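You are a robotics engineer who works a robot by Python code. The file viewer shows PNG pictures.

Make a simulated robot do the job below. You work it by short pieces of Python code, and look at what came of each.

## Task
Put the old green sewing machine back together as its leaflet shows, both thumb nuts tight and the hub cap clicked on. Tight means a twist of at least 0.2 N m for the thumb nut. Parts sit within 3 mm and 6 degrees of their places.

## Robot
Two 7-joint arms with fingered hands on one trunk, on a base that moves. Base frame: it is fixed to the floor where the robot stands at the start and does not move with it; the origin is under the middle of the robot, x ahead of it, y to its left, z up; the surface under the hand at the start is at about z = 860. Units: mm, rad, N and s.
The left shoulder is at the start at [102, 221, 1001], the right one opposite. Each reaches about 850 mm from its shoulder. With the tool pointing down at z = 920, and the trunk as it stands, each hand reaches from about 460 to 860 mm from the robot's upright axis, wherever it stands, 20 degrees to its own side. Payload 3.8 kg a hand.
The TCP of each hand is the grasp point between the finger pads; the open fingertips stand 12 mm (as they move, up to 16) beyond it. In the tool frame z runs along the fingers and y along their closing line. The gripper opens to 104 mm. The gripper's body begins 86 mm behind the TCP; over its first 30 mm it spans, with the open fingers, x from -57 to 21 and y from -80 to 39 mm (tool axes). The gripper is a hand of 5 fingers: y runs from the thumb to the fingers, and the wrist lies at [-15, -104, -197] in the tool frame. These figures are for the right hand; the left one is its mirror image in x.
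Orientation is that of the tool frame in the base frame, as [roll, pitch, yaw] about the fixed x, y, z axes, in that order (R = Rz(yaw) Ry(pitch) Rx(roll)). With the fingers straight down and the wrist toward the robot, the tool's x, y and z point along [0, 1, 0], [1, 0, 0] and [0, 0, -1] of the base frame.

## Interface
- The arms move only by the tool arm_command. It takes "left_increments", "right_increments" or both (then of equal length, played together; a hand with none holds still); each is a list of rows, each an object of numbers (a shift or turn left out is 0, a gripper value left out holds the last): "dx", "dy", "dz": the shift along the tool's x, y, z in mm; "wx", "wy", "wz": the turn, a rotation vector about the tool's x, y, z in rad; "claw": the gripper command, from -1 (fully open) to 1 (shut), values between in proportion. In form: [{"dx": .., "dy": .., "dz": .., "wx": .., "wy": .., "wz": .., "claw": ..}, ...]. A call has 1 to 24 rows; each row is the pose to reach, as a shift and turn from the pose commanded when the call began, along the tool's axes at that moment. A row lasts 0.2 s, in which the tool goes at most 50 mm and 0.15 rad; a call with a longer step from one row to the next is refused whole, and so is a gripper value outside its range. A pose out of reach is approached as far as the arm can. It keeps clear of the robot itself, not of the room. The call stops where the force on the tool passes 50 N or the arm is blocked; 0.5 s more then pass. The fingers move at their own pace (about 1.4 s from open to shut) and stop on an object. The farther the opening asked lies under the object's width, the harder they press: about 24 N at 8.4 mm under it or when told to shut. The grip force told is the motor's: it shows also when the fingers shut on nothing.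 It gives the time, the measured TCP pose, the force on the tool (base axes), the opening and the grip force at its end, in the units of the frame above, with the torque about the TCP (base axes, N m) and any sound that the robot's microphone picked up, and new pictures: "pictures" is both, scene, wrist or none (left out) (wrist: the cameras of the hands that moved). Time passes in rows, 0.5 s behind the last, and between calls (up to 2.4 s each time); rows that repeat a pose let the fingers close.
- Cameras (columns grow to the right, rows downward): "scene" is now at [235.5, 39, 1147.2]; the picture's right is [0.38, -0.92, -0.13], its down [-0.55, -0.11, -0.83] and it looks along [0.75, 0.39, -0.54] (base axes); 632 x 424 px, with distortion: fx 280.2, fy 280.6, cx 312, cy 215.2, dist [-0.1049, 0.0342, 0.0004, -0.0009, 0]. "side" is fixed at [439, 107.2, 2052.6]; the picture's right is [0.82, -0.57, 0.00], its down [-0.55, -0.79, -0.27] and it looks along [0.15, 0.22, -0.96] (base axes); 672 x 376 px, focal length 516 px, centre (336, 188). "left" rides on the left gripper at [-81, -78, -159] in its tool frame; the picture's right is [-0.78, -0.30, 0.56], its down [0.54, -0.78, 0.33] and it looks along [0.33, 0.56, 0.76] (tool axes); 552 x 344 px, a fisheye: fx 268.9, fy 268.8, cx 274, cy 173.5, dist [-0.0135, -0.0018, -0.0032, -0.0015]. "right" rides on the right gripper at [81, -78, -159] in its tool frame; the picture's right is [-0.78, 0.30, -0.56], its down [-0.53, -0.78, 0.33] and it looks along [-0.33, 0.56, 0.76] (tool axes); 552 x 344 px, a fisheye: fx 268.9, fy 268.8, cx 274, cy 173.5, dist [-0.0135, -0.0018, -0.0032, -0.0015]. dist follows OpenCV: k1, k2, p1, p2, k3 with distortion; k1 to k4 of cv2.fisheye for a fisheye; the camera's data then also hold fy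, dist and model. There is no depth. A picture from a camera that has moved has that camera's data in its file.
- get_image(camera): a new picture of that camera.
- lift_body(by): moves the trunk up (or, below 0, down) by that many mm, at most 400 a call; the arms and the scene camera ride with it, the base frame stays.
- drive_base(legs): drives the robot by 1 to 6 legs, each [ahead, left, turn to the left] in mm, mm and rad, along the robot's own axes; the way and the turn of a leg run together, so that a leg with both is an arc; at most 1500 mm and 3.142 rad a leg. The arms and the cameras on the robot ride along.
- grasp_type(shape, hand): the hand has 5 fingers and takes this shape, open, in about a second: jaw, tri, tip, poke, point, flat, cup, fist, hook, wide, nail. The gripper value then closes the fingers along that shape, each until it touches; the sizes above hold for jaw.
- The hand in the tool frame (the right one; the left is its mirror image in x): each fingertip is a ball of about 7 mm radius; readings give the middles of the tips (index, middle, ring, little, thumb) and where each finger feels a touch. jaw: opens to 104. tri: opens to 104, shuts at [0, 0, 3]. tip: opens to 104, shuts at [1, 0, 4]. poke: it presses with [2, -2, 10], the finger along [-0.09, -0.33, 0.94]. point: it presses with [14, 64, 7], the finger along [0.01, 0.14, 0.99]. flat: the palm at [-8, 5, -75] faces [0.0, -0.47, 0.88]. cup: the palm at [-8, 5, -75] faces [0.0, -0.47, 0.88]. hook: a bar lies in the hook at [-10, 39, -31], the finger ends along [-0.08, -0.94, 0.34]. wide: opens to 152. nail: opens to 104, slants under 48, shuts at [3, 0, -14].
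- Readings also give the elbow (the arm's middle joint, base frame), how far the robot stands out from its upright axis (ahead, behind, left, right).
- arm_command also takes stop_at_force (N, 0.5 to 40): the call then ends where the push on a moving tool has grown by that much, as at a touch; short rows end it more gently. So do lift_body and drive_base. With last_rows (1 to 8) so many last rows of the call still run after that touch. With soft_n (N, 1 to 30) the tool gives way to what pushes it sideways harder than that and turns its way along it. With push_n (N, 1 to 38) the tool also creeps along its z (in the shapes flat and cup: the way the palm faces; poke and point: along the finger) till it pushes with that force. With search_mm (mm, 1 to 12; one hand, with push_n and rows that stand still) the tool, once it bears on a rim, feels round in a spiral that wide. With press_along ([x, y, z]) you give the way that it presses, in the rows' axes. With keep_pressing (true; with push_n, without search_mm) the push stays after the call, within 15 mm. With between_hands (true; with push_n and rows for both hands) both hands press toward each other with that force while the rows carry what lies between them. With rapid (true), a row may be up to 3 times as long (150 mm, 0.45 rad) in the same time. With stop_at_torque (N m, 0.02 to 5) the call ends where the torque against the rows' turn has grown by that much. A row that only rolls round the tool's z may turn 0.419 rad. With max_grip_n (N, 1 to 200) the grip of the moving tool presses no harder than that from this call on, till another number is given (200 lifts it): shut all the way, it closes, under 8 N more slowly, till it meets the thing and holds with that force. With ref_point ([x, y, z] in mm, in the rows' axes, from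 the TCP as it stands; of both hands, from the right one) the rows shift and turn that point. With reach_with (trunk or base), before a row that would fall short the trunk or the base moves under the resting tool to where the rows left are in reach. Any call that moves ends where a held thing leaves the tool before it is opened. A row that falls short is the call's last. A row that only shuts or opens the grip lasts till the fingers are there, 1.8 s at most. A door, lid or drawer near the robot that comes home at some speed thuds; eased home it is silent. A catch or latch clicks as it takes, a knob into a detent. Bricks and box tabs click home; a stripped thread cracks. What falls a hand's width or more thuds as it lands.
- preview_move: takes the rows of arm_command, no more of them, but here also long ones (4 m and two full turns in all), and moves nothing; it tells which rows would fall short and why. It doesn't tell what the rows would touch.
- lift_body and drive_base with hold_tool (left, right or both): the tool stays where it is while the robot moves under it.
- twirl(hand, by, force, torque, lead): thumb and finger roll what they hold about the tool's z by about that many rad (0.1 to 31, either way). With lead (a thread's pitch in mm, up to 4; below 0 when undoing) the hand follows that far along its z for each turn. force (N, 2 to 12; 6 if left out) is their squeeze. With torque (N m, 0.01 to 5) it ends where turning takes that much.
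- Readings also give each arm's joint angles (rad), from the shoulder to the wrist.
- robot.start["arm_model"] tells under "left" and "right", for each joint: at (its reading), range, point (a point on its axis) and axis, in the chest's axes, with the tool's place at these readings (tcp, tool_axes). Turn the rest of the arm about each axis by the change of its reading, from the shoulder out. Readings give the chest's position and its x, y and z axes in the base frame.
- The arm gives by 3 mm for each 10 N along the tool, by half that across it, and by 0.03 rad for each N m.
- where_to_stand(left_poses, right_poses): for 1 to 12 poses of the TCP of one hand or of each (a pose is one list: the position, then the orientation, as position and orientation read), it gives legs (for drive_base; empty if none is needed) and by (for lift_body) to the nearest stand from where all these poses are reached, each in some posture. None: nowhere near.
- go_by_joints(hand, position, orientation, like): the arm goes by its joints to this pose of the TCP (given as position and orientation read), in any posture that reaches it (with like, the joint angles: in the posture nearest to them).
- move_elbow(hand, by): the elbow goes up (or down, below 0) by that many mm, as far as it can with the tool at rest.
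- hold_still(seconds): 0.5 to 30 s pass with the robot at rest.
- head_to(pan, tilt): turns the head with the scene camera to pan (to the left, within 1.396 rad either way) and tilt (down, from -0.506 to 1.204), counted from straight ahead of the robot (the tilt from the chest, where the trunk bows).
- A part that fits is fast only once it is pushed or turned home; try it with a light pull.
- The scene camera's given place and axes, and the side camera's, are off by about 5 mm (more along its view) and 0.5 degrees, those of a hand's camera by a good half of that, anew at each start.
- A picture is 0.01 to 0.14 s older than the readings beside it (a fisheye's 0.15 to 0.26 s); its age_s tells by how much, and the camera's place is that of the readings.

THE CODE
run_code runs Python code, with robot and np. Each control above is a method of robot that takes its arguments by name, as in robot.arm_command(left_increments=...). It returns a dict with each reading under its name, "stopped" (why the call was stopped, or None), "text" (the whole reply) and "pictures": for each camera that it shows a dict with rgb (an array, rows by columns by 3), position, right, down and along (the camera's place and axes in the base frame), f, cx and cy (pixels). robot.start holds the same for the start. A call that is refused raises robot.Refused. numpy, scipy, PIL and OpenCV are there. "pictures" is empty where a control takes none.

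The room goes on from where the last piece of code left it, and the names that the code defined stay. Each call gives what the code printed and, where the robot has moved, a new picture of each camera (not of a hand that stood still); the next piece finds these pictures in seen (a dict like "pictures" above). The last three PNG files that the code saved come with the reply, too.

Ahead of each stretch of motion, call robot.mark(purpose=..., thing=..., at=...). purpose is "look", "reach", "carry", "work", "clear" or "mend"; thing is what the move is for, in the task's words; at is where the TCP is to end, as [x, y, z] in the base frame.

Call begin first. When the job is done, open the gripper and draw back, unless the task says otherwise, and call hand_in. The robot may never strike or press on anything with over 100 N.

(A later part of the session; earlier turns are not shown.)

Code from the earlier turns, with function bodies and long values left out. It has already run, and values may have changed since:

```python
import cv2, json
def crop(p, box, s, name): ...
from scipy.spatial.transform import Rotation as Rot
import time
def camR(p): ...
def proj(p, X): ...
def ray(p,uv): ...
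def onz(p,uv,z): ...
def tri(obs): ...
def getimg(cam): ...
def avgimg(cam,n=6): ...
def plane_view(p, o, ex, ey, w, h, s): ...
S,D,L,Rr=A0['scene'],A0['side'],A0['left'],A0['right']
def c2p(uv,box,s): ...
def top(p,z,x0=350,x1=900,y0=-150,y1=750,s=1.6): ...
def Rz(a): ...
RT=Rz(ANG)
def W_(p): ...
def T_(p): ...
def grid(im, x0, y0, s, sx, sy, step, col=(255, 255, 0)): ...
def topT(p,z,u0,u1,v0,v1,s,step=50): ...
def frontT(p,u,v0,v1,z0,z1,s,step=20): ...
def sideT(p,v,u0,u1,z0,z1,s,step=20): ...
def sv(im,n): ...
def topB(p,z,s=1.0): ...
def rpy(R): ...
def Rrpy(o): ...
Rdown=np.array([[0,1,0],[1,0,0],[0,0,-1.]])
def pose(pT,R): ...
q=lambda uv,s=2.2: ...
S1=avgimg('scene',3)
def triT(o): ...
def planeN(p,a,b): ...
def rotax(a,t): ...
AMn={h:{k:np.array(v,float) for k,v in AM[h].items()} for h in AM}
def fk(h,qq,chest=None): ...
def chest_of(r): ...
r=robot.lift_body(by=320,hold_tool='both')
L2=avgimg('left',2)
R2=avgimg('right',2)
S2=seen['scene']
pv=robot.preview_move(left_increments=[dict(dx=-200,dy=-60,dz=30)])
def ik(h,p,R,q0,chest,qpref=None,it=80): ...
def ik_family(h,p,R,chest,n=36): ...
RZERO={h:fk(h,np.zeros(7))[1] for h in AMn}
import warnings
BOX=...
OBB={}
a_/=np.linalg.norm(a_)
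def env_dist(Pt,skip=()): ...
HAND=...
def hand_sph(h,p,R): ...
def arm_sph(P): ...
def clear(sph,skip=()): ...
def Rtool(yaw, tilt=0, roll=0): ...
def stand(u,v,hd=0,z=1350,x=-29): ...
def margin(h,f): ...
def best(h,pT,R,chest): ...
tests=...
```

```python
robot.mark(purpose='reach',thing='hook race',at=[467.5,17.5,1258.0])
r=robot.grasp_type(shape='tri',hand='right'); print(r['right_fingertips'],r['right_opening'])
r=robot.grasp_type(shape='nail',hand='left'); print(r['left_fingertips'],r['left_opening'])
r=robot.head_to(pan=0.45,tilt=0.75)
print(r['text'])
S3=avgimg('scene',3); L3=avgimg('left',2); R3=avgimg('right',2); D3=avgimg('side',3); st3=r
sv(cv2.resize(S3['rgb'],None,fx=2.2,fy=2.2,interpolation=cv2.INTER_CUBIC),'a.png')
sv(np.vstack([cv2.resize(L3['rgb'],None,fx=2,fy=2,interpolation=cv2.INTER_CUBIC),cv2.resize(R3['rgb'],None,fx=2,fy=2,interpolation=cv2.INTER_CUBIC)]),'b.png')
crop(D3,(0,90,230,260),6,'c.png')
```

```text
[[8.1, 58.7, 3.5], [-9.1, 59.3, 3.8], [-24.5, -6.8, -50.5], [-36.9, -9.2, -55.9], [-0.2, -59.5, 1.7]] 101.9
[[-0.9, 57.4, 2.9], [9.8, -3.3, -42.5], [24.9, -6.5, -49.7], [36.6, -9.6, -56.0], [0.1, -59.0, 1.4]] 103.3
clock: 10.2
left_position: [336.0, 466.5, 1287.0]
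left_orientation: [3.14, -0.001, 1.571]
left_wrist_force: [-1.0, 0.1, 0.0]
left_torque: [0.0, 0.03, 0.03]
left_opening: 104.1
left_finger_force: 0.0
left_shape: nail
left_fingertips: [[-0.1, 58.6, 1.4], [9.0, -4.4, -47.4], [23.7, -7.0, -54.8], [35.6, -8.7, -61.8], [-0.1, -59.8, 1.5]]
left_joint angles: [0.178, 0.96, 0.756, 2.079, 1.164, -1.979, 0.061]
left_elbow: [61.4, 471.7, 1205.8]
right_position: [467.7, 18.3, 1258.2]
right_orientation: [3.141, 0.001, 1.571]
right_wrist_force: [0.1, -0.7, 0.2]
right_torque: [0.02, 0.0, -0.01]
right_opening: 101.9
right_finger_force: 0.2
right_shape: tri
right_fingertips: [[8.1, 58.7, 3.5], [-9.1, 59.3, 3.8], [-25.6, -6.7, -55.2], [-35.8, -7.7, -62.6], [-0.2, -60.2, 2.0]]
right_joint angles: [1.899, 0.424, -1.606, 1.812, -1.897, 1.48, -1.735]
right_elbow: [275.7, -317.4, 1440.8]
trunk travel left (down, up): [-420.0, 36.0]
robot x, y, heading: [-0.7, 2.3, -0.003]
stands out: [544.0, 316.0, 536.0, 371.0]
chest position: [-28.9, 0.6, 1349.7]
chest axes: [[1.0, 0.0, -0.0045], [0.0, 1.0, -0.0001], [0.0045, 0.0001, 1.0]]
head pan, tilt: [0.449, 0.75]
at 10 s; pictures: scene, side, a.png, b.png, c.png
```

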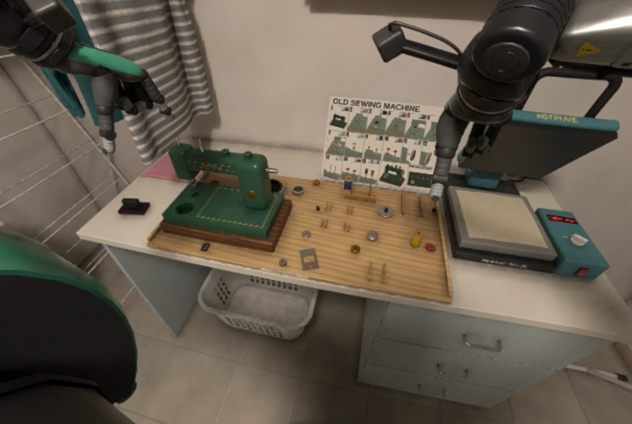

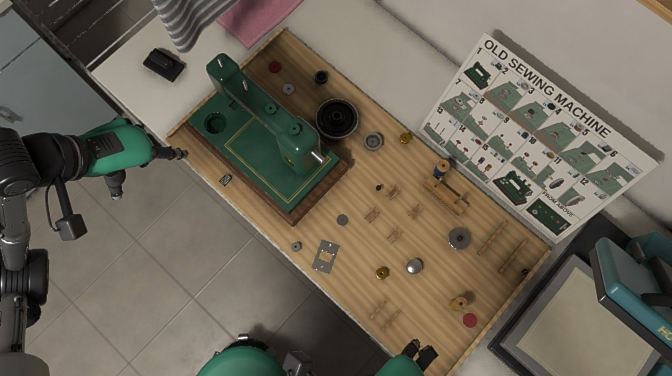

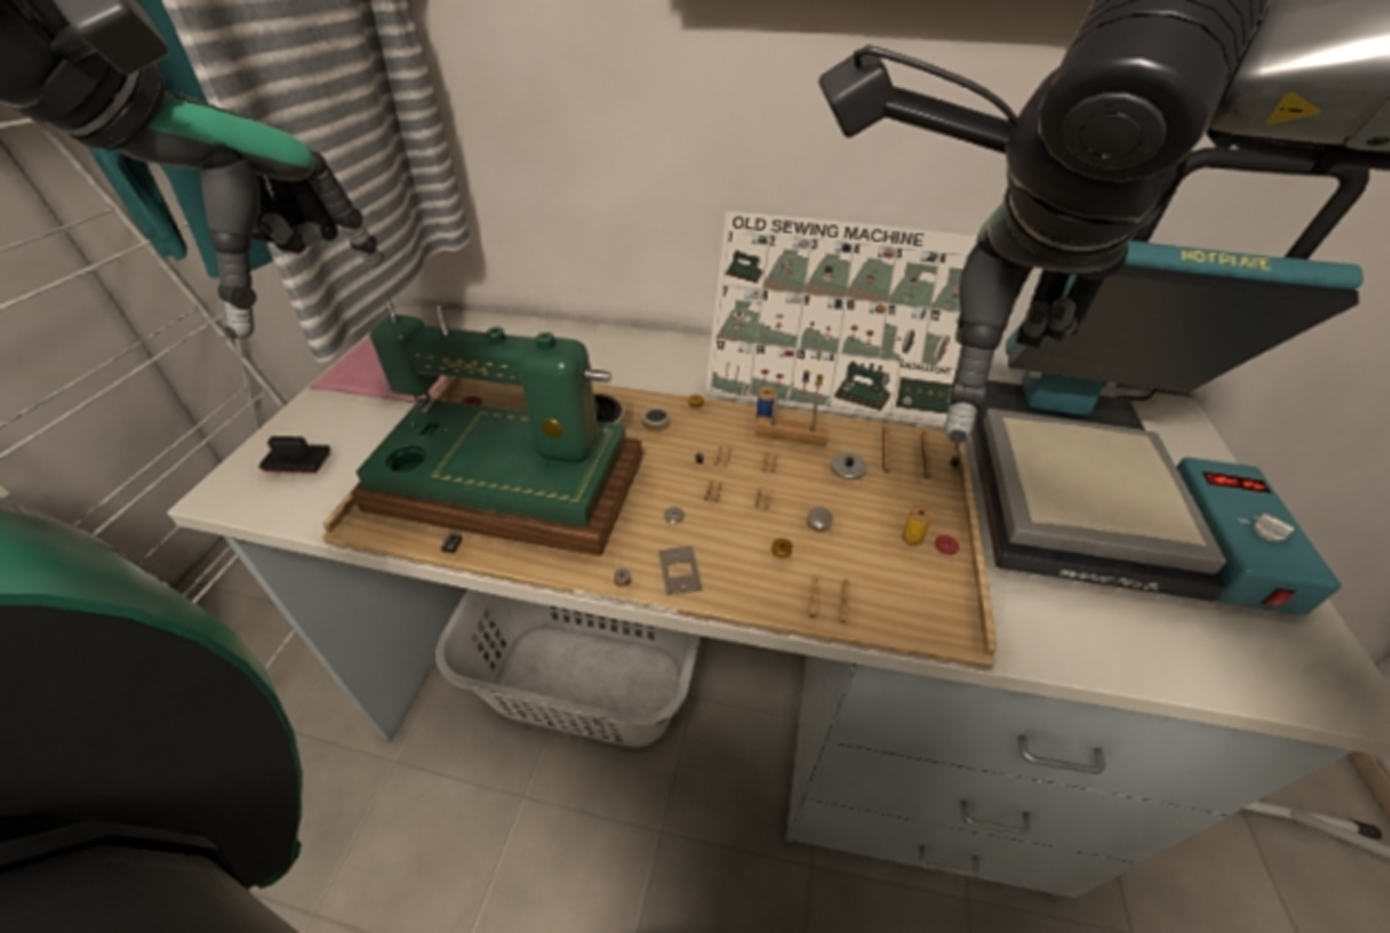

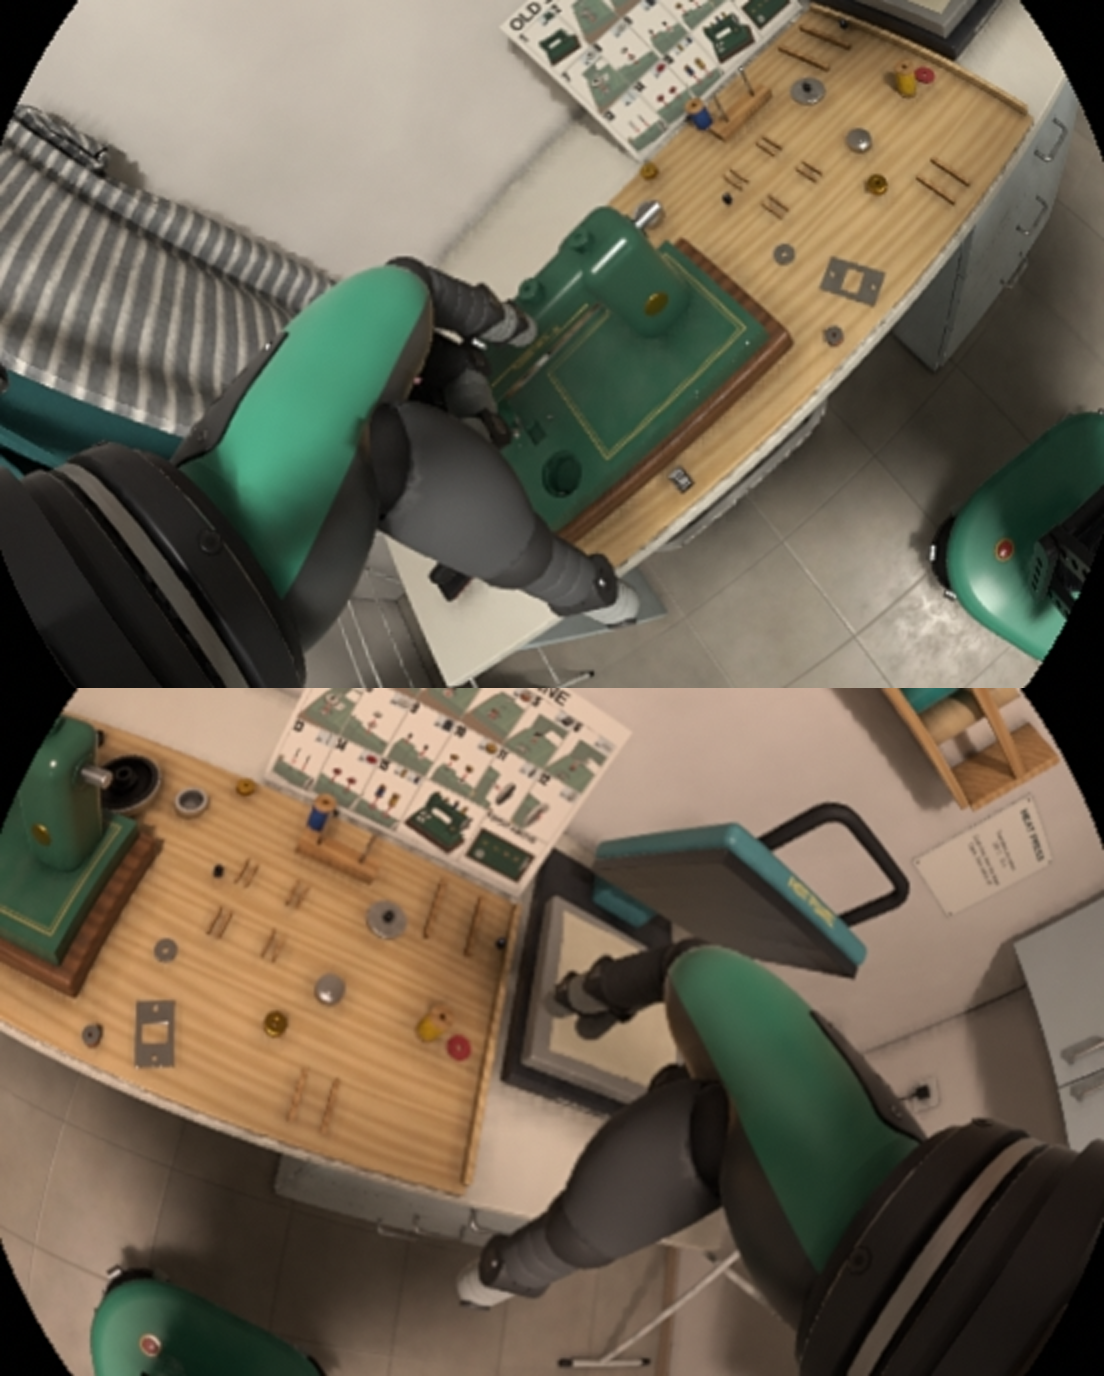

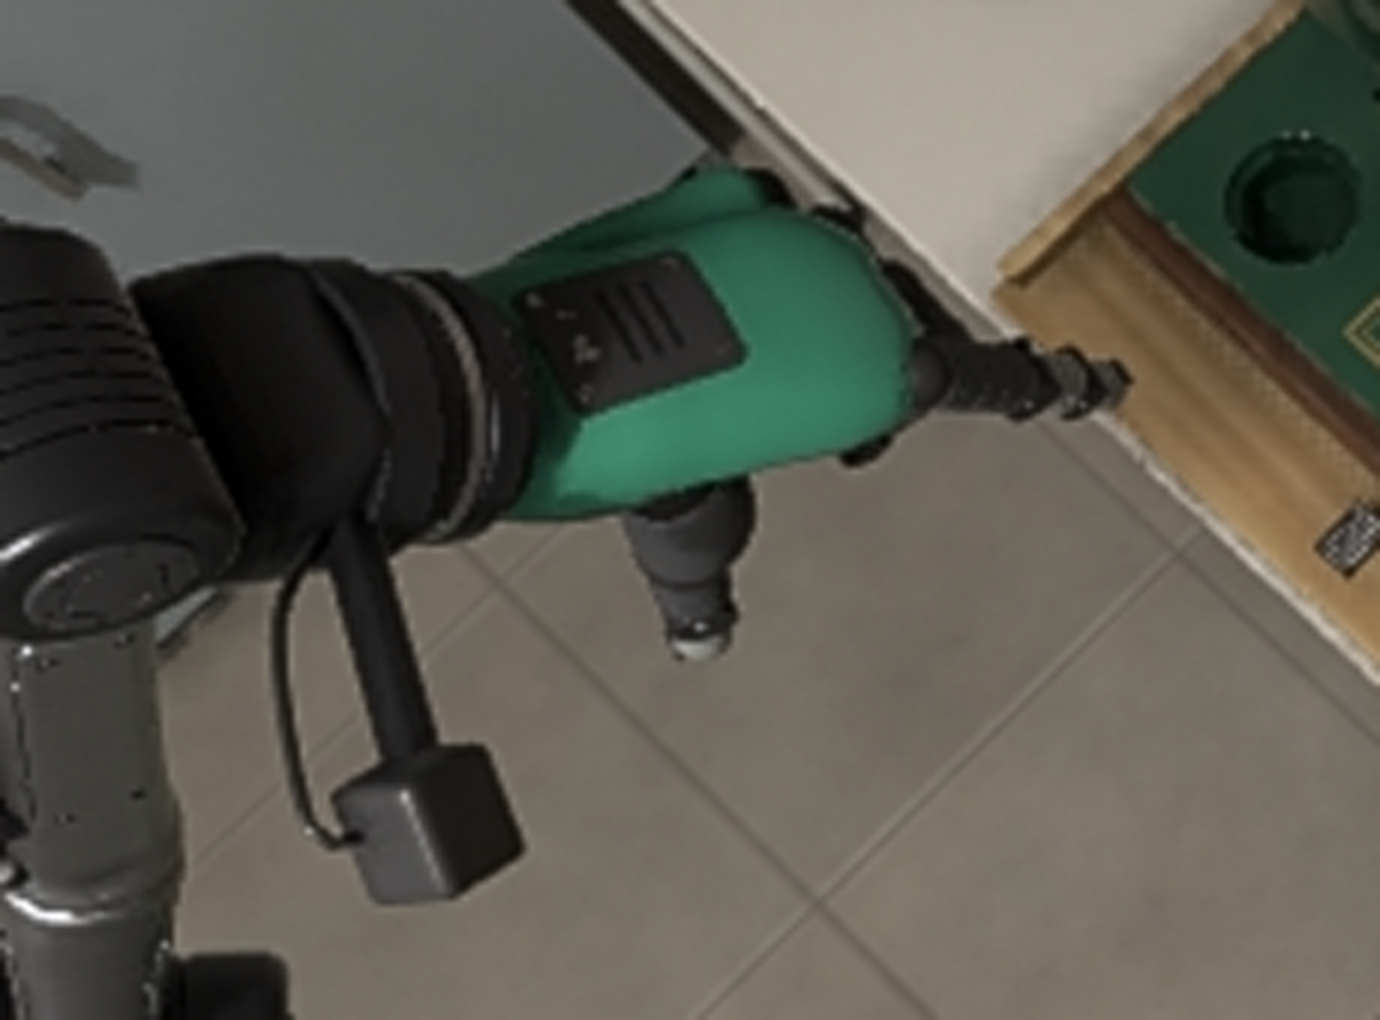

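```python
def toolpose(r,h): return np.array(r[h+'_position'],float),Rrpy(r[h+'_orientation'])
def toolYZ(p,pose_,x,y0=-170,y1=90,z0=-260,z1=30,s=2.6,step=20):
    t,R=pose_; im=plane_view(p,t+R@[x,y0,z0],R[:,1],R[:,2],y1-y0,z1-z0,s); return grid(im,y0,z0,s,1,1,step)
def toolXZ(p,pose_,y,x0=-120,x1=120,z0=-260,z1=30,s=2.6,step=20):
    t,R=pose_; im=plane_view(p,t+R@[x0,y,z0],R[:,0],R[:,2],x1-x0,z1-z0,s); return grid(im,x0,z0,s,1,1,step)
def toolXY(p,pose_,z,x0=-120,x1=120,y0=-170,y1=90,s=2.6,step=20):
    t,R=pose_; im=plane_view(p,t+R@[x0,y0,z],R[:,0],R[:,1],x1-x0,y1-y0,s); return grid(im,x0,y0,s,1,1,step)
def gam(im,g=.6): return (255*(im/255.)**g).astype(np.uint8)
pl=toolpose(st3,'left'); pr=toolpose(st3,'right')
sv(gam(np.hstack([toolYZ(S1,pl,0),toolYZ(S3,pl,0)])),'a.png')
sv(gam(np.hstack([toolYZ(L3,pl,0,-90,90,-130,30,4),toolYZ(S3,pl,0,-90,90,-130,30,4)])),'b.png')
sv(gam(np.hstack([toolXZ(S3,pr,-90),toolXZ(S3,pr,0)])),'c.png')
```

```text
at 10 s; pictures: a.png, b.png, c.png
```

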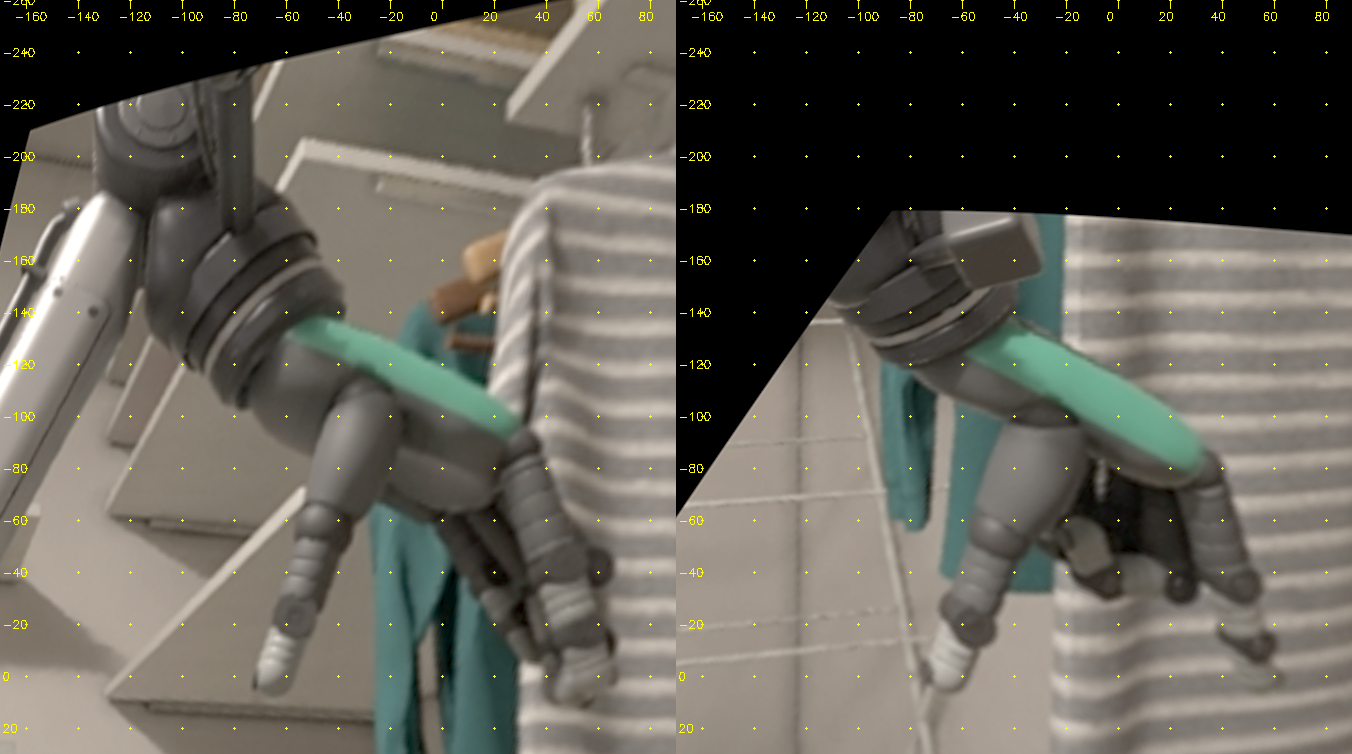

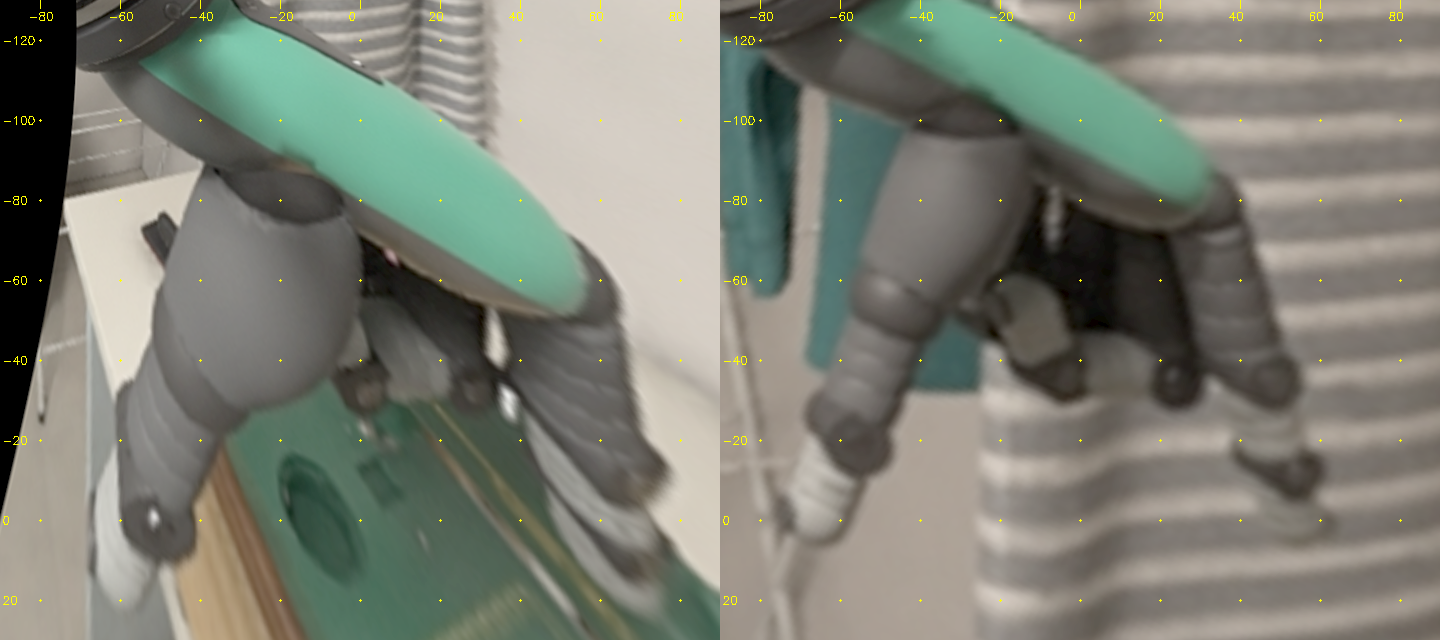

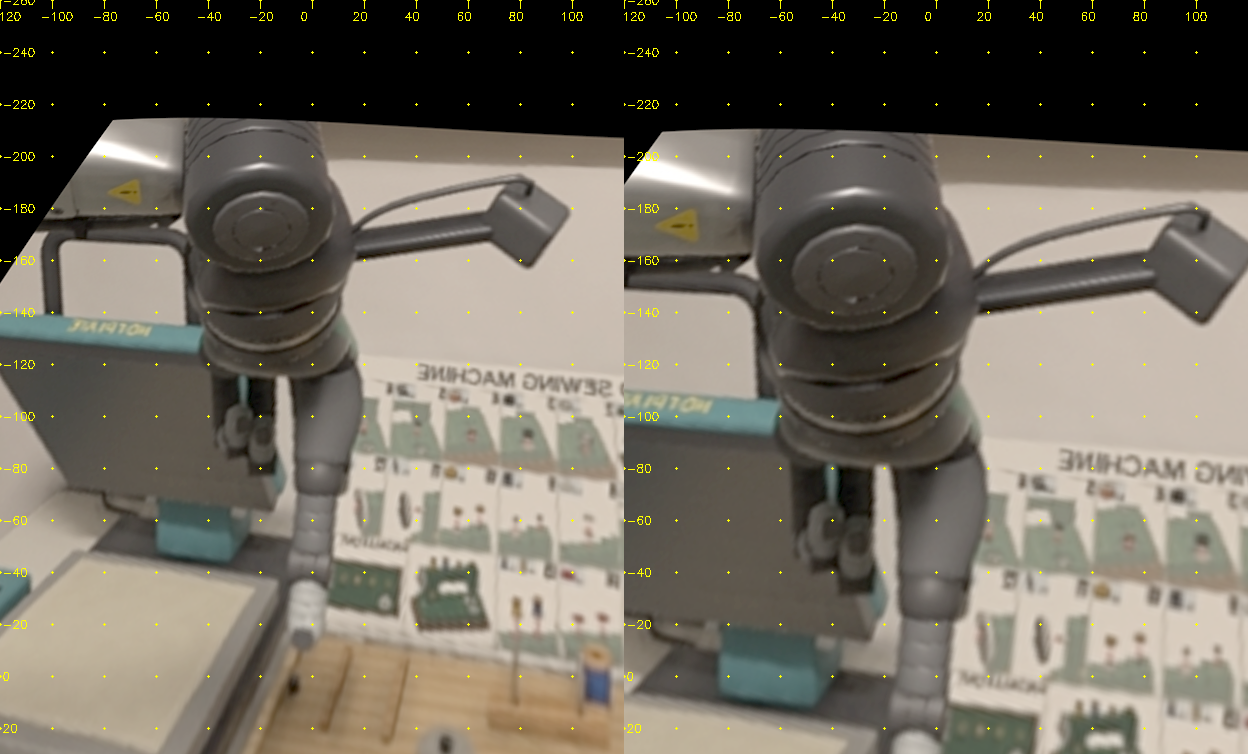

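```python
HAND=np.array([[-15,-104,-197,44],[-15,-80,-165,34],[-15,-62,-140,33],[-15,-45,-120,28],[2,-20,-108,18],[-18,-20,-108,18],[-39,-20,-104,18],[4,5,-93,16],[-16,5,-93,16],[-41,5,-86,16],
 [8,28,-80,13],[-11,28,-82,13],[-28,25,-78,13],[-46,18,-72,12],[4,33,-58,10],[2,34,-36,9],[-11,24,-37,9],[-10,-2,-37,8],[-26,21,-43,9],[-25,-3,-44,8],[-40,15,-48,9],[-37,-4,-52,8],
 [0,-28,-85,19],[0,-32,-55,12],[0,-30,-28,10],[86,-86,-169,23],[55,-86,-168,10],[30,-86,-166,12]],float)
def arm_sph(P):
    s,e,w=P[1],P[3],P[5]
    o=[np.r_[s+(P[3]-s)*t,42] for t in (.3,.55,.8)]+[np.r_[e,58]]+[np.r_[P[4]+(w-P[4])*t,32] for t in (-.15,0,.15,.3,.45,.6,.75,.87)]
    return np.array(o)
def base_ok(u,v,hd):
    Rb=Rz(np.radians(hd))[:2,:2]; m=1e9
    for (x,y,rr) in [(125,225,100),(125,-225,100),(125,0,100),(165,275,35),(165,-275,35),(-230,0,90)]:
        c=Rb@[x,y]+[u,v]
        for lo,hi in [([595,200],[1000,680]),([528,-900],[1000,-92]),([490,-480],[1000,-320]),([515,866],[1000,900])]:
            d=np.maximum(np.array(lo)-c,c-np.array(hi)); m=min(m,np.linalg.norm(np.maximum(d,0))-rr)
    for x,y in [(135,110),(135,-110)]:
        m=min(m,492-((Rb@[x,y])[0]+u))
    return m
def score(h,p,yaws,ch):
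    b=[(min(x[0],x[2]),y,x) for y in yaws for x in [best(h,p,Rtool(y),ch)] if x and x[1]>=0]
    return max(b) if b else None
t0=time.time()
for st in [(315,380,0),(315,450,0),(300,380,20),(300,450,20),(270,380,35),(270,450,35),(300,300,-20),(300,380,-20),(270,300,-35)]:
    ch=stand(*st); print('STAND',st,round(base_ok(*st)))
    for h in ('left','right'):
        o=[]
        for k in ('case','discL','feltL','wheel'):
            s=score(h,tests[k][0],range(-135,151,15),ch); o.append('%s %s'%(k,'-' if s is None else '%d:(%.0f,%d,%.0f)'%(s[1],*s[2])))
        print('  ',h[0],' | '.join(o))
print(time.time()-t0)
```

```text
STAND (315, 380, 0) 42
   l case 45:(19,4,24) | discL -120:(7,4,30) | feltL 105:(9,0,14) | wheel -105:(13,10,43)
   r case 30:(25,8,24) | discL 90:(-4,1,13) | feltL 30:(-7,0,-17) | wheel 105:(13,31,93)
STAND (315, 450, 0) 42
   l case 45:(19,2,12) | discL -105:(6,0,8) | feltL -15:(-9,0,-4) | wheel -90:(13,0,6)
   r case 30:(25,6,29) | discL 105:(9,6,24) | feltL 75:(-9,3,23) | wheel 105:(13,28,89)
STAND (300, 380, 20) 1
   l case 0:(27,0,-13) | discL -45:(-15,0,-4) | feltL -15:(-9,0,2) | wheel -15:(-14,0,-10)
   r case 30:(25,12,41) | discL 120:(9,12,55) | feltL 90:(9,11,46) | wheel 150:(13,51,108)
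STAND (300, 450, 20) 1
   l case - | discL -45:(-15,0,-4) | feltL -15:(-9,0,-20) | wheel -
   r case 30:(25,10,40) | discL 135:(9,22,68) | feltL 105:(9,12,63) | wheel 150:(13,37,112)
STAND (270, 380, 35) -6
   l case - | discL - | feltL - | wheel -
   r case 30:(25,10,45) | discL 135:(9,24,75) | feltL 105:(9,18,69) | wheel 150:(13,37,126)
STAND (270, 450, 35) -6
   l case - | discL - | feltL - | wheel -
   r case 30:(25,10,43) | discL 135:(9,19,89) | feltL 135:(9,30,59) | wheel 150:(13,26,126)
STAND (300, 300, -20) 1
   l case -15:(27,2,32) | discL -120:(7,10,47) | feltL 150:(9,15,73) | wheel 135:(13,14,79)
   r case - | discL - | feltL - | wheel 30:(-14,0,-3)
STAND (300, 380, -20) 1
   l case -30:(27,0,35) | discL -120:(7,8,44) | feltL 150:(9,10,68) | wheel 105:(13,23,47)
   r case - | discL - | feltL - | wheel 30:(-14,0,-3)
STAND (270, 300, -35) -6
   l case 15:(27,4,28) | discL -120:(7,6,50) | feltL 150:(9,13,93) | wheel 150:(13,25,104)
   r case - | discL - | feltL - | wheel -
18.458991050720215
at 10 s; pictures: none, as the robot has not moved
```

```python
print('hem',[T_(onz(D,q(uv),1049)) for uv in [(405,112),(430,85),(480,45),(540,2)]])
print('corner',triT([(D,q((405,112))),(S3,q((318,362))),(S1,q((552,607)))]))
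print('hem back corner',triT([(S3,q((468,245))),(S1,q((745,522)))]))
print('shoulder',triT([(S2,(298,212)),(S1,q((425,97)))]))
print('sleeve',triT([(S2,(375,280)),(S1,q((688,272)))]))
print('rack top',triT([(S2,(165,332)),(S1,q((253,513)))]),triT([(S2,(131,317)),(S1,q((205,538)))]))
for z in (200,250,300): print(z,[T_(onz(S3,q(uv),z)) for uv in [(480,688),(560,712),(635,727)]],[T_(onz(S,q(uv),z)) for uv in [(400,826),(520,850),(640,868)]])
print('basket foot',[T_(onz(S3,q(uv),0)) for uv in [(520,720),(635,745)]])
ch=stand(280,380,20)
for h in ('left','right'):
    qq=st3[h+'_joint angles']; t_,R_,P_,_=fk(h,qq,ch); print(h,T_(t_),T_(P_[3]),clear(hand_sph(h,t_,R_)),clear(arm_sph(P_)))
chk={'race':('right',[841,243,885],range(-30,91,15)),'well':('right',[602,527,945],range(-30,61,15)),'case':('right',[880,452,880],range(-30,121,15)),'bobbin':('right',[526,202,878],range(-30,91,15)),
'cover':('right',[796,-62,885],range(-75,31,15)),'springR':('right',[836,-220,880],range(-75,31,15)),'feltR':('right',[669,-196,862],range(-75,31,15)),'stud1':('right',[675,530,1130],range(-30,91,15))}
for k,(h,p,ys) in chk.items():
    print(k,' '.join('%d:(%.0f,%d,%.0f)'%(y,*b) for y in ys for b in [best(h,p,Rtool(y),ch)] if b))
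for tl in (45,-45):
  R_=Rtool(90,tl); print(T_(R_.T),best('left',[531,437,878],R_,ch),best('left',[675,529,948],R_,ch))
```

```text
hem [array([ 660.53,  649.16, 1049.  ]), array([ 697.97,  652.97, 1049.  ]), array([ 763.26,  649.1 , 1049.  ]), array([ 839.35,  640.16, 1049.  ])]
corner (array([ 654.3 ,  658.65, 1046.86]), [array([-4.8, -0.2]), array([ 2.5, -1.1]), array([1.1, 0.9])])
hem back corner (array([1052.92,  646.86, 1044.46]), [array([ 0.9, -0.5]), array([-0.9,  0.5])])
shoulder (array([ 674.65,  659.59, 1706.23]), [array([-1.4,  0.5]), array([ 1.3, -1. ])])
sleeve (array([1065.62,  621.26, 1476.16]), [array([-1.7,  0.6]), array([ 1.6, -1.2])])
rack top (array([ 503.66, 1202.79, 1280.9 ]), [array([-0.4,  0.3]), array([ 0.4, -0.3])]) (array([ 493.94, 1602.6 , 1278.78]), [array([ 0.4, -0.2]), array([-0.4,  0.2])])
200 [array([627.56, 626.73, 200.  ]), array([617.58, 428.73, 200.  ]), array([623.05, 259.02, 200.  ])] [array([623.65, 663.91, 200.  ]), array([615.88, 441.74, 200.  ]), array([614.01, 247.17, 200.  ])]
250 [array([606.49, 603.11, 250.  ]), array([596.9 , 412.81, 250.  ]), array([602.15, 249.68, 250.  ])] [array([603.31, 628.11, 250.  ]), array([595.95, 417.67, 250.  ]), array([594.18, 233.37, 250.  ])]
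300 [array([585.42, 579.49, 300.  ]), array([576.22, 396.88, 300.  ]), array([581.26, 240.35, 300.  ])] [array([582.97, 592.32, 300.  ]), array([576.01, 393.6 , 300.  ]), array([574.35, 219.58, 300.  ])]
basket foot [array([655.88, 583.14,   0.  ]), array([662.56, 283.59,   0.  ])]
left [ 436.33  932.35 1289.67] [ 173.66  843.38 1205.66] (160.4, 'shirt', 10) (284.7, 'shirt', 11)
right [ 713.06  556.49 1260.04] [ 645.4   178.39 1439.04] (23.4, 'shirt', 25) (130.8, 'shirt', 11)
race -30:(-12,0,4) -15:(-3,12,24) 0:(16,16,38) 15:(1,22,59) 30:(-5,25,83) 45:(14,29,106) 60:(20,38,129) 75:(17,45,135) 90:(17,49,133)
well -30:(3,12,118) -15:(2,22,127) 0:(2,27,131) 15:(-0,24,129) 30:(-5,21,119) 45:(-13,21,101) 60:(-17,22,78)
case -30:(15,10,30) -15:(16,8,28) 0:(20,6,30) 15:(23,8,26) 30:(25,10,37) 45:(19,12,50) 60:(14,16,63) 75:(11,21,71) 90:(10,36,62)
bobbin -30:(25,24,182) -15:(25,20,193) 0:(25,14,202) 15:(19,10,199) 30:(11,6,196) 45:(6,6,194) 60:(8,14,195) 75:(14,15,196) 90:(12,20,187)
cover -75:(32,45,155) -60:(32,41,168) -45:(32,38,181) -30:(32,46,188) -15:(26,43,180) 0:(19,47,168) 15:(12,52,159) 30:(8,48,151)
springR -75:(7,50,134) -60:(6,43,133) -45:(1,49,126) -30:(-2,44,117) -15:(-3,48,106) 0:(-0,50,92)
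feltR -75:(-15,45,142) -60:(-7,40,146) -45:(1,33,153) -30:(9,44,160) -15:(9,48,163) 0:(9,54,166) 15:(9,49,164) 30:(1,49,153)
stud1 -30:(-30,14,78) -15:(-2,16,104) 0:(23,18,130) 15:(23,24,153) 30:(22,26,174) 45:(22,26,187) 60:(22,27,188) 75:(22,23,186) 90:(23,20,185)
[[-0.71  0.    0.71]
 [ 0.    1.    0.  ]
 [-0.71  0.   -0.71]] None None
[[-0.71  0.   -0.71]
 [ 0.    1.    0.  ]
 [ 0.71 -0.   -0.71]] (12.4, 15, 163.2) (1.7, 21, 112.8)
at 10 s; pictures: none, as the robot has not moved
```

```python
LOG=[]   # (name, picture, readings)
def keep(name,p,rd): LOG.append((name,p,rd)); return p
for n_,p_,r_ in [('S0',S,robot.start),('D0',D,robot.start),('L0',L,robot.start),('R0',Rr,robot.start),('S1',S1,None),('S3',S3,st3),('L3',L3,st3),('R3',R3,st3)]: keep(n_,p_,r_)
robot.mark(purpose='reach',thing='hook race: drive up to the sewing machine',at=list(W_([713,531,1258])))
r=robot.drive_base(legs=[[130,200,0.573]])
print(r['stopped'],r['robot x, y, heading'],r['chest position'],r['chest axes'])
Sx=keep('S4',r['pictures']['scene'],r); R4=keep('R4',avgimg('right',2),r)
cp,cR=chest_of(r); hd=np.arctan2(cR[1,0],cR[0,0]); bp=cp-cR@[-29,0,0]
d=Rz(-hd)@(W_([280,355,0])-bp*[1,1,0]); print(d,hd)
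r=robot.drive_base(legs=[[float(d[0]),float(d[1]),0.0]])
print(r['text']); cur=r
print(T_(r['chest position']),T_(r['right_position']),T_(r['left_position']))
```

```text
None [65.6, 229.6, 0.568] [43.0, 213.4, 1349.4] [[0.8402, 0.5422, -0.0049], [-0.5422, 0.8402, -0.0014], [0.0034, 0.0039, 1.0]]
[203.81  81.64   0.  ] 0.5730799942633763
clock: 15.1
left_position: [222.9, 977.7, 1287.6]
left_orientation: [3.139, 0.002, 2.146]
left_wrist_force: [-0.8, -0.4, -0.4]
left_torque: [0.0, 0.0, -0.02]
left_opening: 104.1
left_finger_force: 0.1
left_shape: nail
left_fingertips: [[-0.1, 58.6, 1.4], [9.0, -4.4, -47.4], [23.7, -7.0, -54.8], [35.6, -8.7, -61.8], [-0.1, -59.8, 1.5]]
left_joint angles: [0.178, 0.96, 0.756, 2.079, 1.164, -1.979, 0.061]
left_elbow: [-16.6, 834.0, 1205.6]
right_position: [575.2, 673.7, 1258.4]
right_orientation: [3.14, 0.001, 2.146]
right_wrist_force: [-0.1, -0.9, 1.0]
right_torque: [0.06, -0.02, 0.0]
right_opening: 101.9
right_finger_force: 0.1
right_shape: tri
right_fingertips: [[8.1, 58.7, 3.5], [-9.1, 59.3, 3.8], [-25.6, -6.7, -55.2], [-35.8, -7.7, -62.6], [-0.2, -60.2, 2.0]]
right_joint angles: [1.899, 0.424, -1.606, 1.812, -1.897, 1.482, -1.735]
right_elbow: [595.8, 292.3, 1436.8]
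trunk travel left (down, up): [-420.0, 37.0]
robot x, y, heading: [194.1, 403.6, 0.571]
stands out: [542.0, 356.0, 536.0, 371.0]
chest position: [168.1, 389.5, 1350.6]
chest axes: [[0.8396, 0.5432, -0.003], [-0.5432, 0.8396, 0.0002], [0.0026, 0.0015, 1.0]]
head pan, tilt: [0.449, 0.75]
[ 250.25  342.55 1350.6 ] [ 710.21  529.45 1258.4 ] [ 434.06  903.98 1287.6 ]
at 15 s; pictures: scene, right, left, side
```

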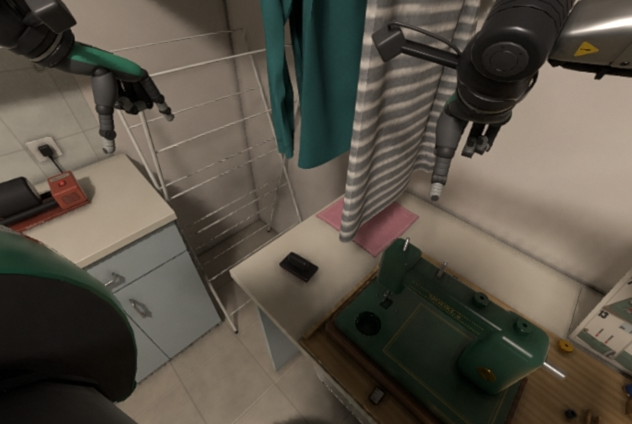

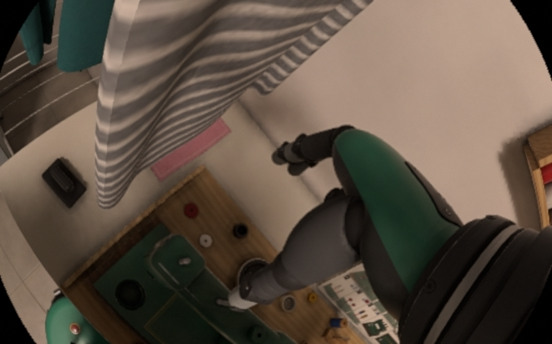

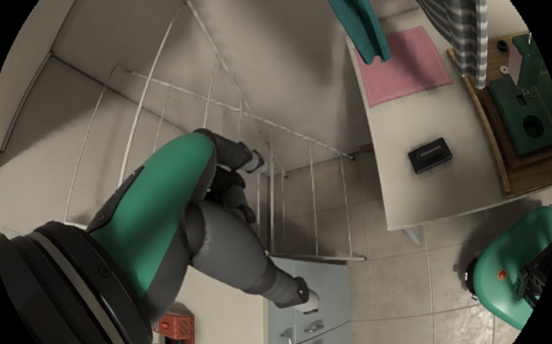

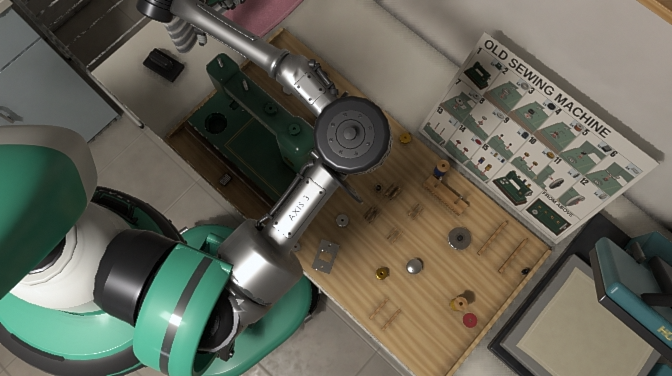

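```python
from scipy.spatial.transform import Slerp
from scipy.ndimage import gaussian_filter1d
R5=keep('R5',avgimg('right',4),cur); L5=keep('L5',avgimg('left',3),cur); S5=keep('S5',avgimg('scene',4),cur)
CMD={h:toolpose(cur,h) for h in ('left','right')}
def mkpath(p0,R0,wps,v=200,w=0.62,blend=25,nmin=2,ramp=.45):
    Ps=[p0]+[np.array(a,float) for a,b in wps]; Rs=[R0]
    for a,b in wps: Rs.append(Rs[-1] if b is None else b)
    seg=[max(np.linalg.norm(Ps[i+1]-Ps[i])/v,Rot.from_matrix(Rs[i].T@Rs[i+1]).magnitude()/w,1e-4) for i in range(len(wps))]
    ts=np.r_[0,np.cumsum(seg)]; N=600; tt=np.linspace(0,ts[-1],N)
    P=np.stack([np.interp(tt,ts,[p[k] for p in Ps]) for k in range(3)],1)
    Q=Slerp(ts,Rot.from_matrix(np.array(Rs)))(np.clip(tt,0,ts[-1])).as_quat()
    for i in range(1,N):
        if Q[i]@Q[i-1]<0: Q[i]*=-1
    if len(wps)>1 and blend>0:
        sg=min(blend/v/2/ts[-1]*N,N/12); X=np.c_[P,Q]; m=int(4*sg)+1
        Xp=np.vstack([2*X[0]-X[m:0:-1],X,2*X[-1]-X[-2:-m-2:-1]]); X=gaussian_filter1d(Xp,sg,axis=0)[m:-m]; P,Q=X[:,:3],X[:,3:]
    T=ts[-1]+ramp; n=max(nmin,int(np.ceil(T/.2))); T=n*.2; ra=min(ramp,T/2)
    t=np.linspace(0,T,1001); vel=np.minimum(1,np.minimum(t,T-t)/max(ra,1e-6)); s=np.r_[0,np.cumsum((vel[1:]+vel[:-1]))]; s/=s[-1]
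    si=np.interp(np.arange(1,n+1)*.2,t,s)*(N-1)
    out=[(np.array([np.interp(x,np.arange(N),P[:,k]) for k in range(3)]),Rot.from_quat([np.interp(x,np.arange(N),Q[:,k]) for k in range(4)]).as_matrix()) for x in si]
    out[-1]=(Ps[-1],Rs[-1]); return out
def torows(p0,R0,path,claw=None):
    rows=[]
    for i,(p,R) in enumerate(path):
        d=R0.T@(p-p0); w=Rot.from_matrix(R0.T@R).as_rotvec()
        row=dict(zip(('dx','dy','dz','wx','wy','wz'),[float(round(x,5)) for x in np.r_[d,w]]))
        c=claw[i] if isinstance(claw,(list,np.ndarray)) else claw
        if c is not None: row['claw']=float(c)
        rows.append(row)
    return rows
def simpath(h,path,skip=(),q0=None,extra=None):
    ch=chest_of(cur); qq=np.array(cur[h+'_joint angles'] if q0 is None else q0); wh=(1e9,);wa=(1e9,);wm=1e9;ok=True
    for i,(p,R) in enumerate(path):
        qq,o=ik(h,p,R,qq,ch); ok&=o
        hs=hand_sph(h,p,R)
        if extra is not None: e=np.array(extra,float); hs=np.vstack([hs,np.c_[e[:,:3]@R.T+p,e[:,3]]])
        wh=min(wh,clear(hs,skip)+(i,)); P=fk(h,qq,ch)[2]; wa=min(wa,clear(arm_sph(P),skip)+(i,)); wm=min(wm,margin(h,qq))
    print(' sim',h,'rows',len(path),'ik',ok,'hand',wh,'arm',wa,'jmargin %.2f'%wm,'elbow',T_(P[3]).round(),'q',qq)
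    return qq
def tpose(h,rd=None):
    p,R=toolpose(cur if rd is None else rd,h); Rr_=RT.T@R
    return T_(p),np.degrees(np.arctan2(Rr_[1,1],Rr_[0,1])),Rr_[:,2]
def report(h,r):
    p,yw,z=tpose(h,r)
    print(h,'t=%.1f'%r['clock'],'T',p,'yaw %.1f'%yw,'z',z.round(3),'F',T_(r[h+'_wrist_force']),'Tq',T_(r[h+'_torque']),'open',r[h+'_opening'],'grip',r[h+'_finger_force'],'stop:',r['stopped'],'| cmd-meas',T_(CMD[h][0]-r[h+'_position']),np.degrees(Rot.from_matrix(CMD[h][1]@toolpose(r,h)[1].T).magnitude()).round(2))
    ex={k:v for k,v in r.items() if k not in robot.start and k!='pictures'}
    if ex: print('   ',ex)
HIST=[]
def send(paths,claws={},sync=False,quiet=False,**kw):
    global cur
    n=max(len(p) for p in paths.values()); paths={h:list(p)+[p[-1]]*(n-len(p)) for h,p in paths.items()}
    k=int(np.ceil(n/24)); cuts=np.linspace(0,n,k+1).round().astype(int)
    for a,b in zip(cuts[:-1],cuts[1:]):
        args={}
        for h,p in paths.items():
            c=claws.get(h); c=(list(c)+[c[-1]]*n)[a:b] if isinstance(c,(list,np.ndarray)) else c
            args[h+'_increments']=torows(*CMD[h],p[a:b],c)
        r=robot.arm_command(**args,**kw); cur=r; HIST.append(r)
        for h,p in paths.items():
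            CMD[h]=p[b-1]
            if not quiet: report(h,r)
            if r['stopped'] or sync or np.linalg.norm(CMD[h][0]-r[h+'_position'])>4: CMD[h]=toolpose(r,h)
        if r['stopped']: break
    return r
def plan(h,wps,skip=(),extra=None,sim=True,**kw):
    path=mkpath(*CMD[h],[(W_(a),b) for a,b in wps],**kw)
    if sim:
        simpath(h,path,skip,extra=extra)
        idx=np.unique(np.linspace(0,len(path)-1,min(24,len(path))).round().astype(int))
        pv=robot.preview_move(**{h+'_increments':torows(*CMD[h],[path[i] for i in idx])}); print(' preview:',pv['text'].split('\n')[0][:400])
    return path
def claw_of(op,mx=104): return float(np.clip(1-2*op/mx,-1,1))
path=plan('right',[([690,440,1185],Rtool(35))])
def en(im,g=.55):
    im=im.astype(float); hi=np.percentile(im,99.5); return (255*np.clip(im/hi,0,1)**g).astype(np.uint8)
sv(en(cv2.resize(R5['rgb'][150:,60:330],None,fx=5,fy=5,interpolation=cv2.INTER_CUBIC)),'a.png')
```

```text
sim right rows 6 ik True hand (53.2, 'shirt', 25, 0) arm (164.4, 'shirt', 11, 0) jmargin 0.31 elbow [ 632.   39. 1396.] q [ 1.8   0.83 -1.69  2.21 -2.03  1.25 -1.92]
 preview: every row is in reach
at 15 s; pictures: scene, side, a.png
```

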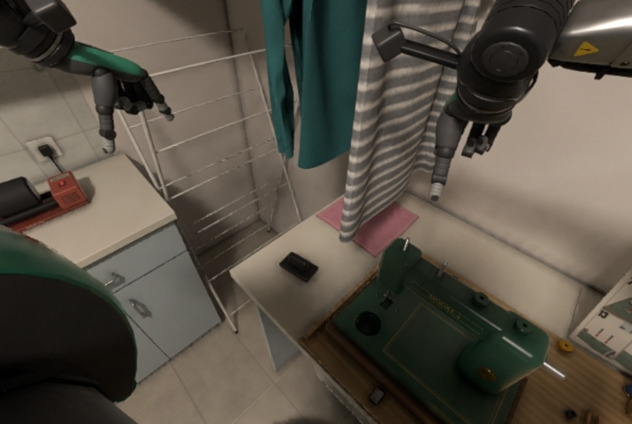

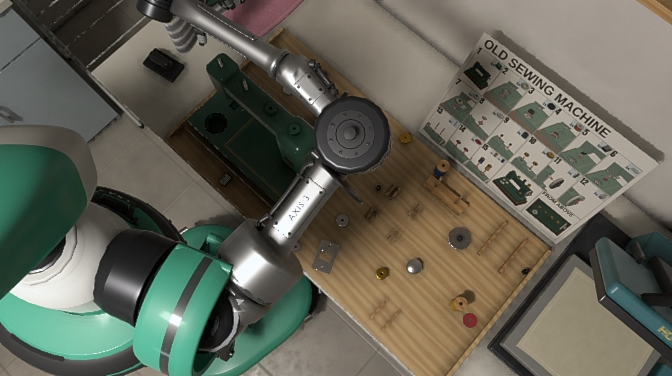

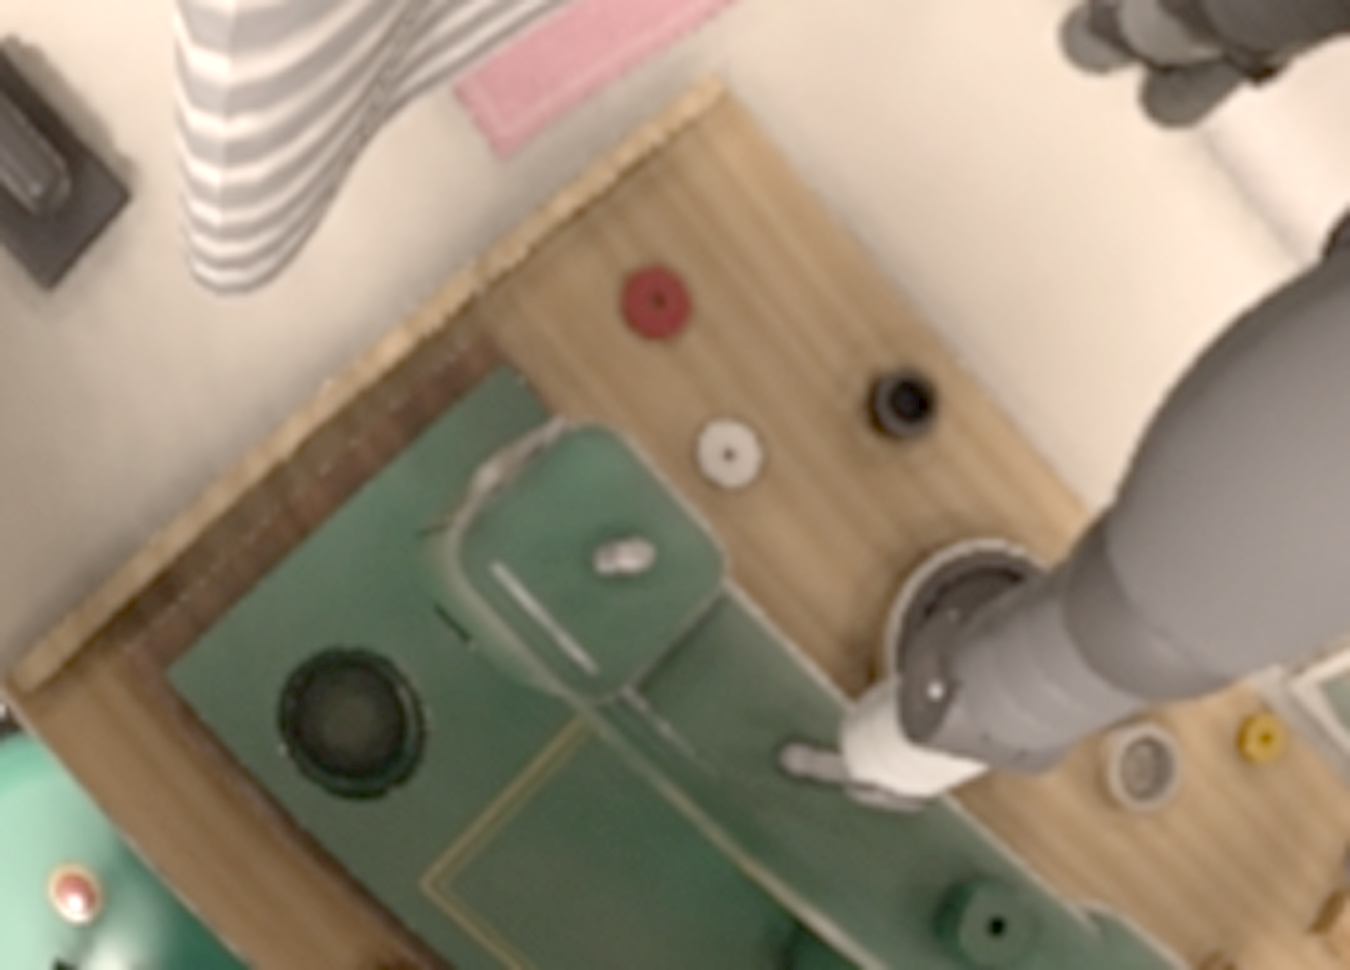

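```python
robot.mark(purpose='reach',thing='hook race',at=list(W_([841,243,885])))
path=plan('right',[([755,390,1175],Rtool(40))])
r=send({'right':path},{'right':claw_of(62)})
print(r['right_fingertips'],r['right_joint angles'],T_(r['right_elbow']))
R6=keep('R6',avgimg('right',4),cur)
r=robot.head_to(pan=-0.35,tilt=0.95); cur=r; S6=keep('S6',avgimg('scene',4),cur)
sv(en(cv2.resize(R6['rgb'],None,fx=2.7,fy=2.7,interpolation=cv2.INTER_CUBIC),.7),'a.png')
sv(en(cv2.resize(S6['rgb'],None,fx=2.2,fy=2.2,interpolation=cv2.INTER_CUBIC),.7),'b.png')
```

```text
sim right rows 7 ik True hand (52.8, 'shirt', 25, 0) arm (165.5, 'shirt', 11, 0) jmargin 0.41 elbow [ 609.   -9. 1379.] q [ 1.75  1.02 -1.7   2.1  -1.95  1.08 -2.28]
 preview: every row is in reach
right t=17.0 T [ 756.52  389.82 1172.  ] yaw 39.9 z [-0. -0. -1.] F [0.73 0.04 0.  ] Tq [ 0.    0.01 -0.02] open 61.4 grip 0.1 stop: None | cmd-meas [-1.52  0.18  3.  ] 0.14
    {"right joints allow a turn about the tool's z of": [5.76, -0.349]}
[[9.4, 36.7, 3.7], [-9.0, 37.6, 4.1], [-25.6, -6.7, -55.2], [-36.9, -8.1, -61.4], [0.0, -38.2, 3.3]] [1.737, 1.018, -1.682, 2.105, -1.957, 1.089, -2.283] [ 609.53   -8.72 1376.9 ]
at 18 s; pictures: scene, right, side, a.png, b.png
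```

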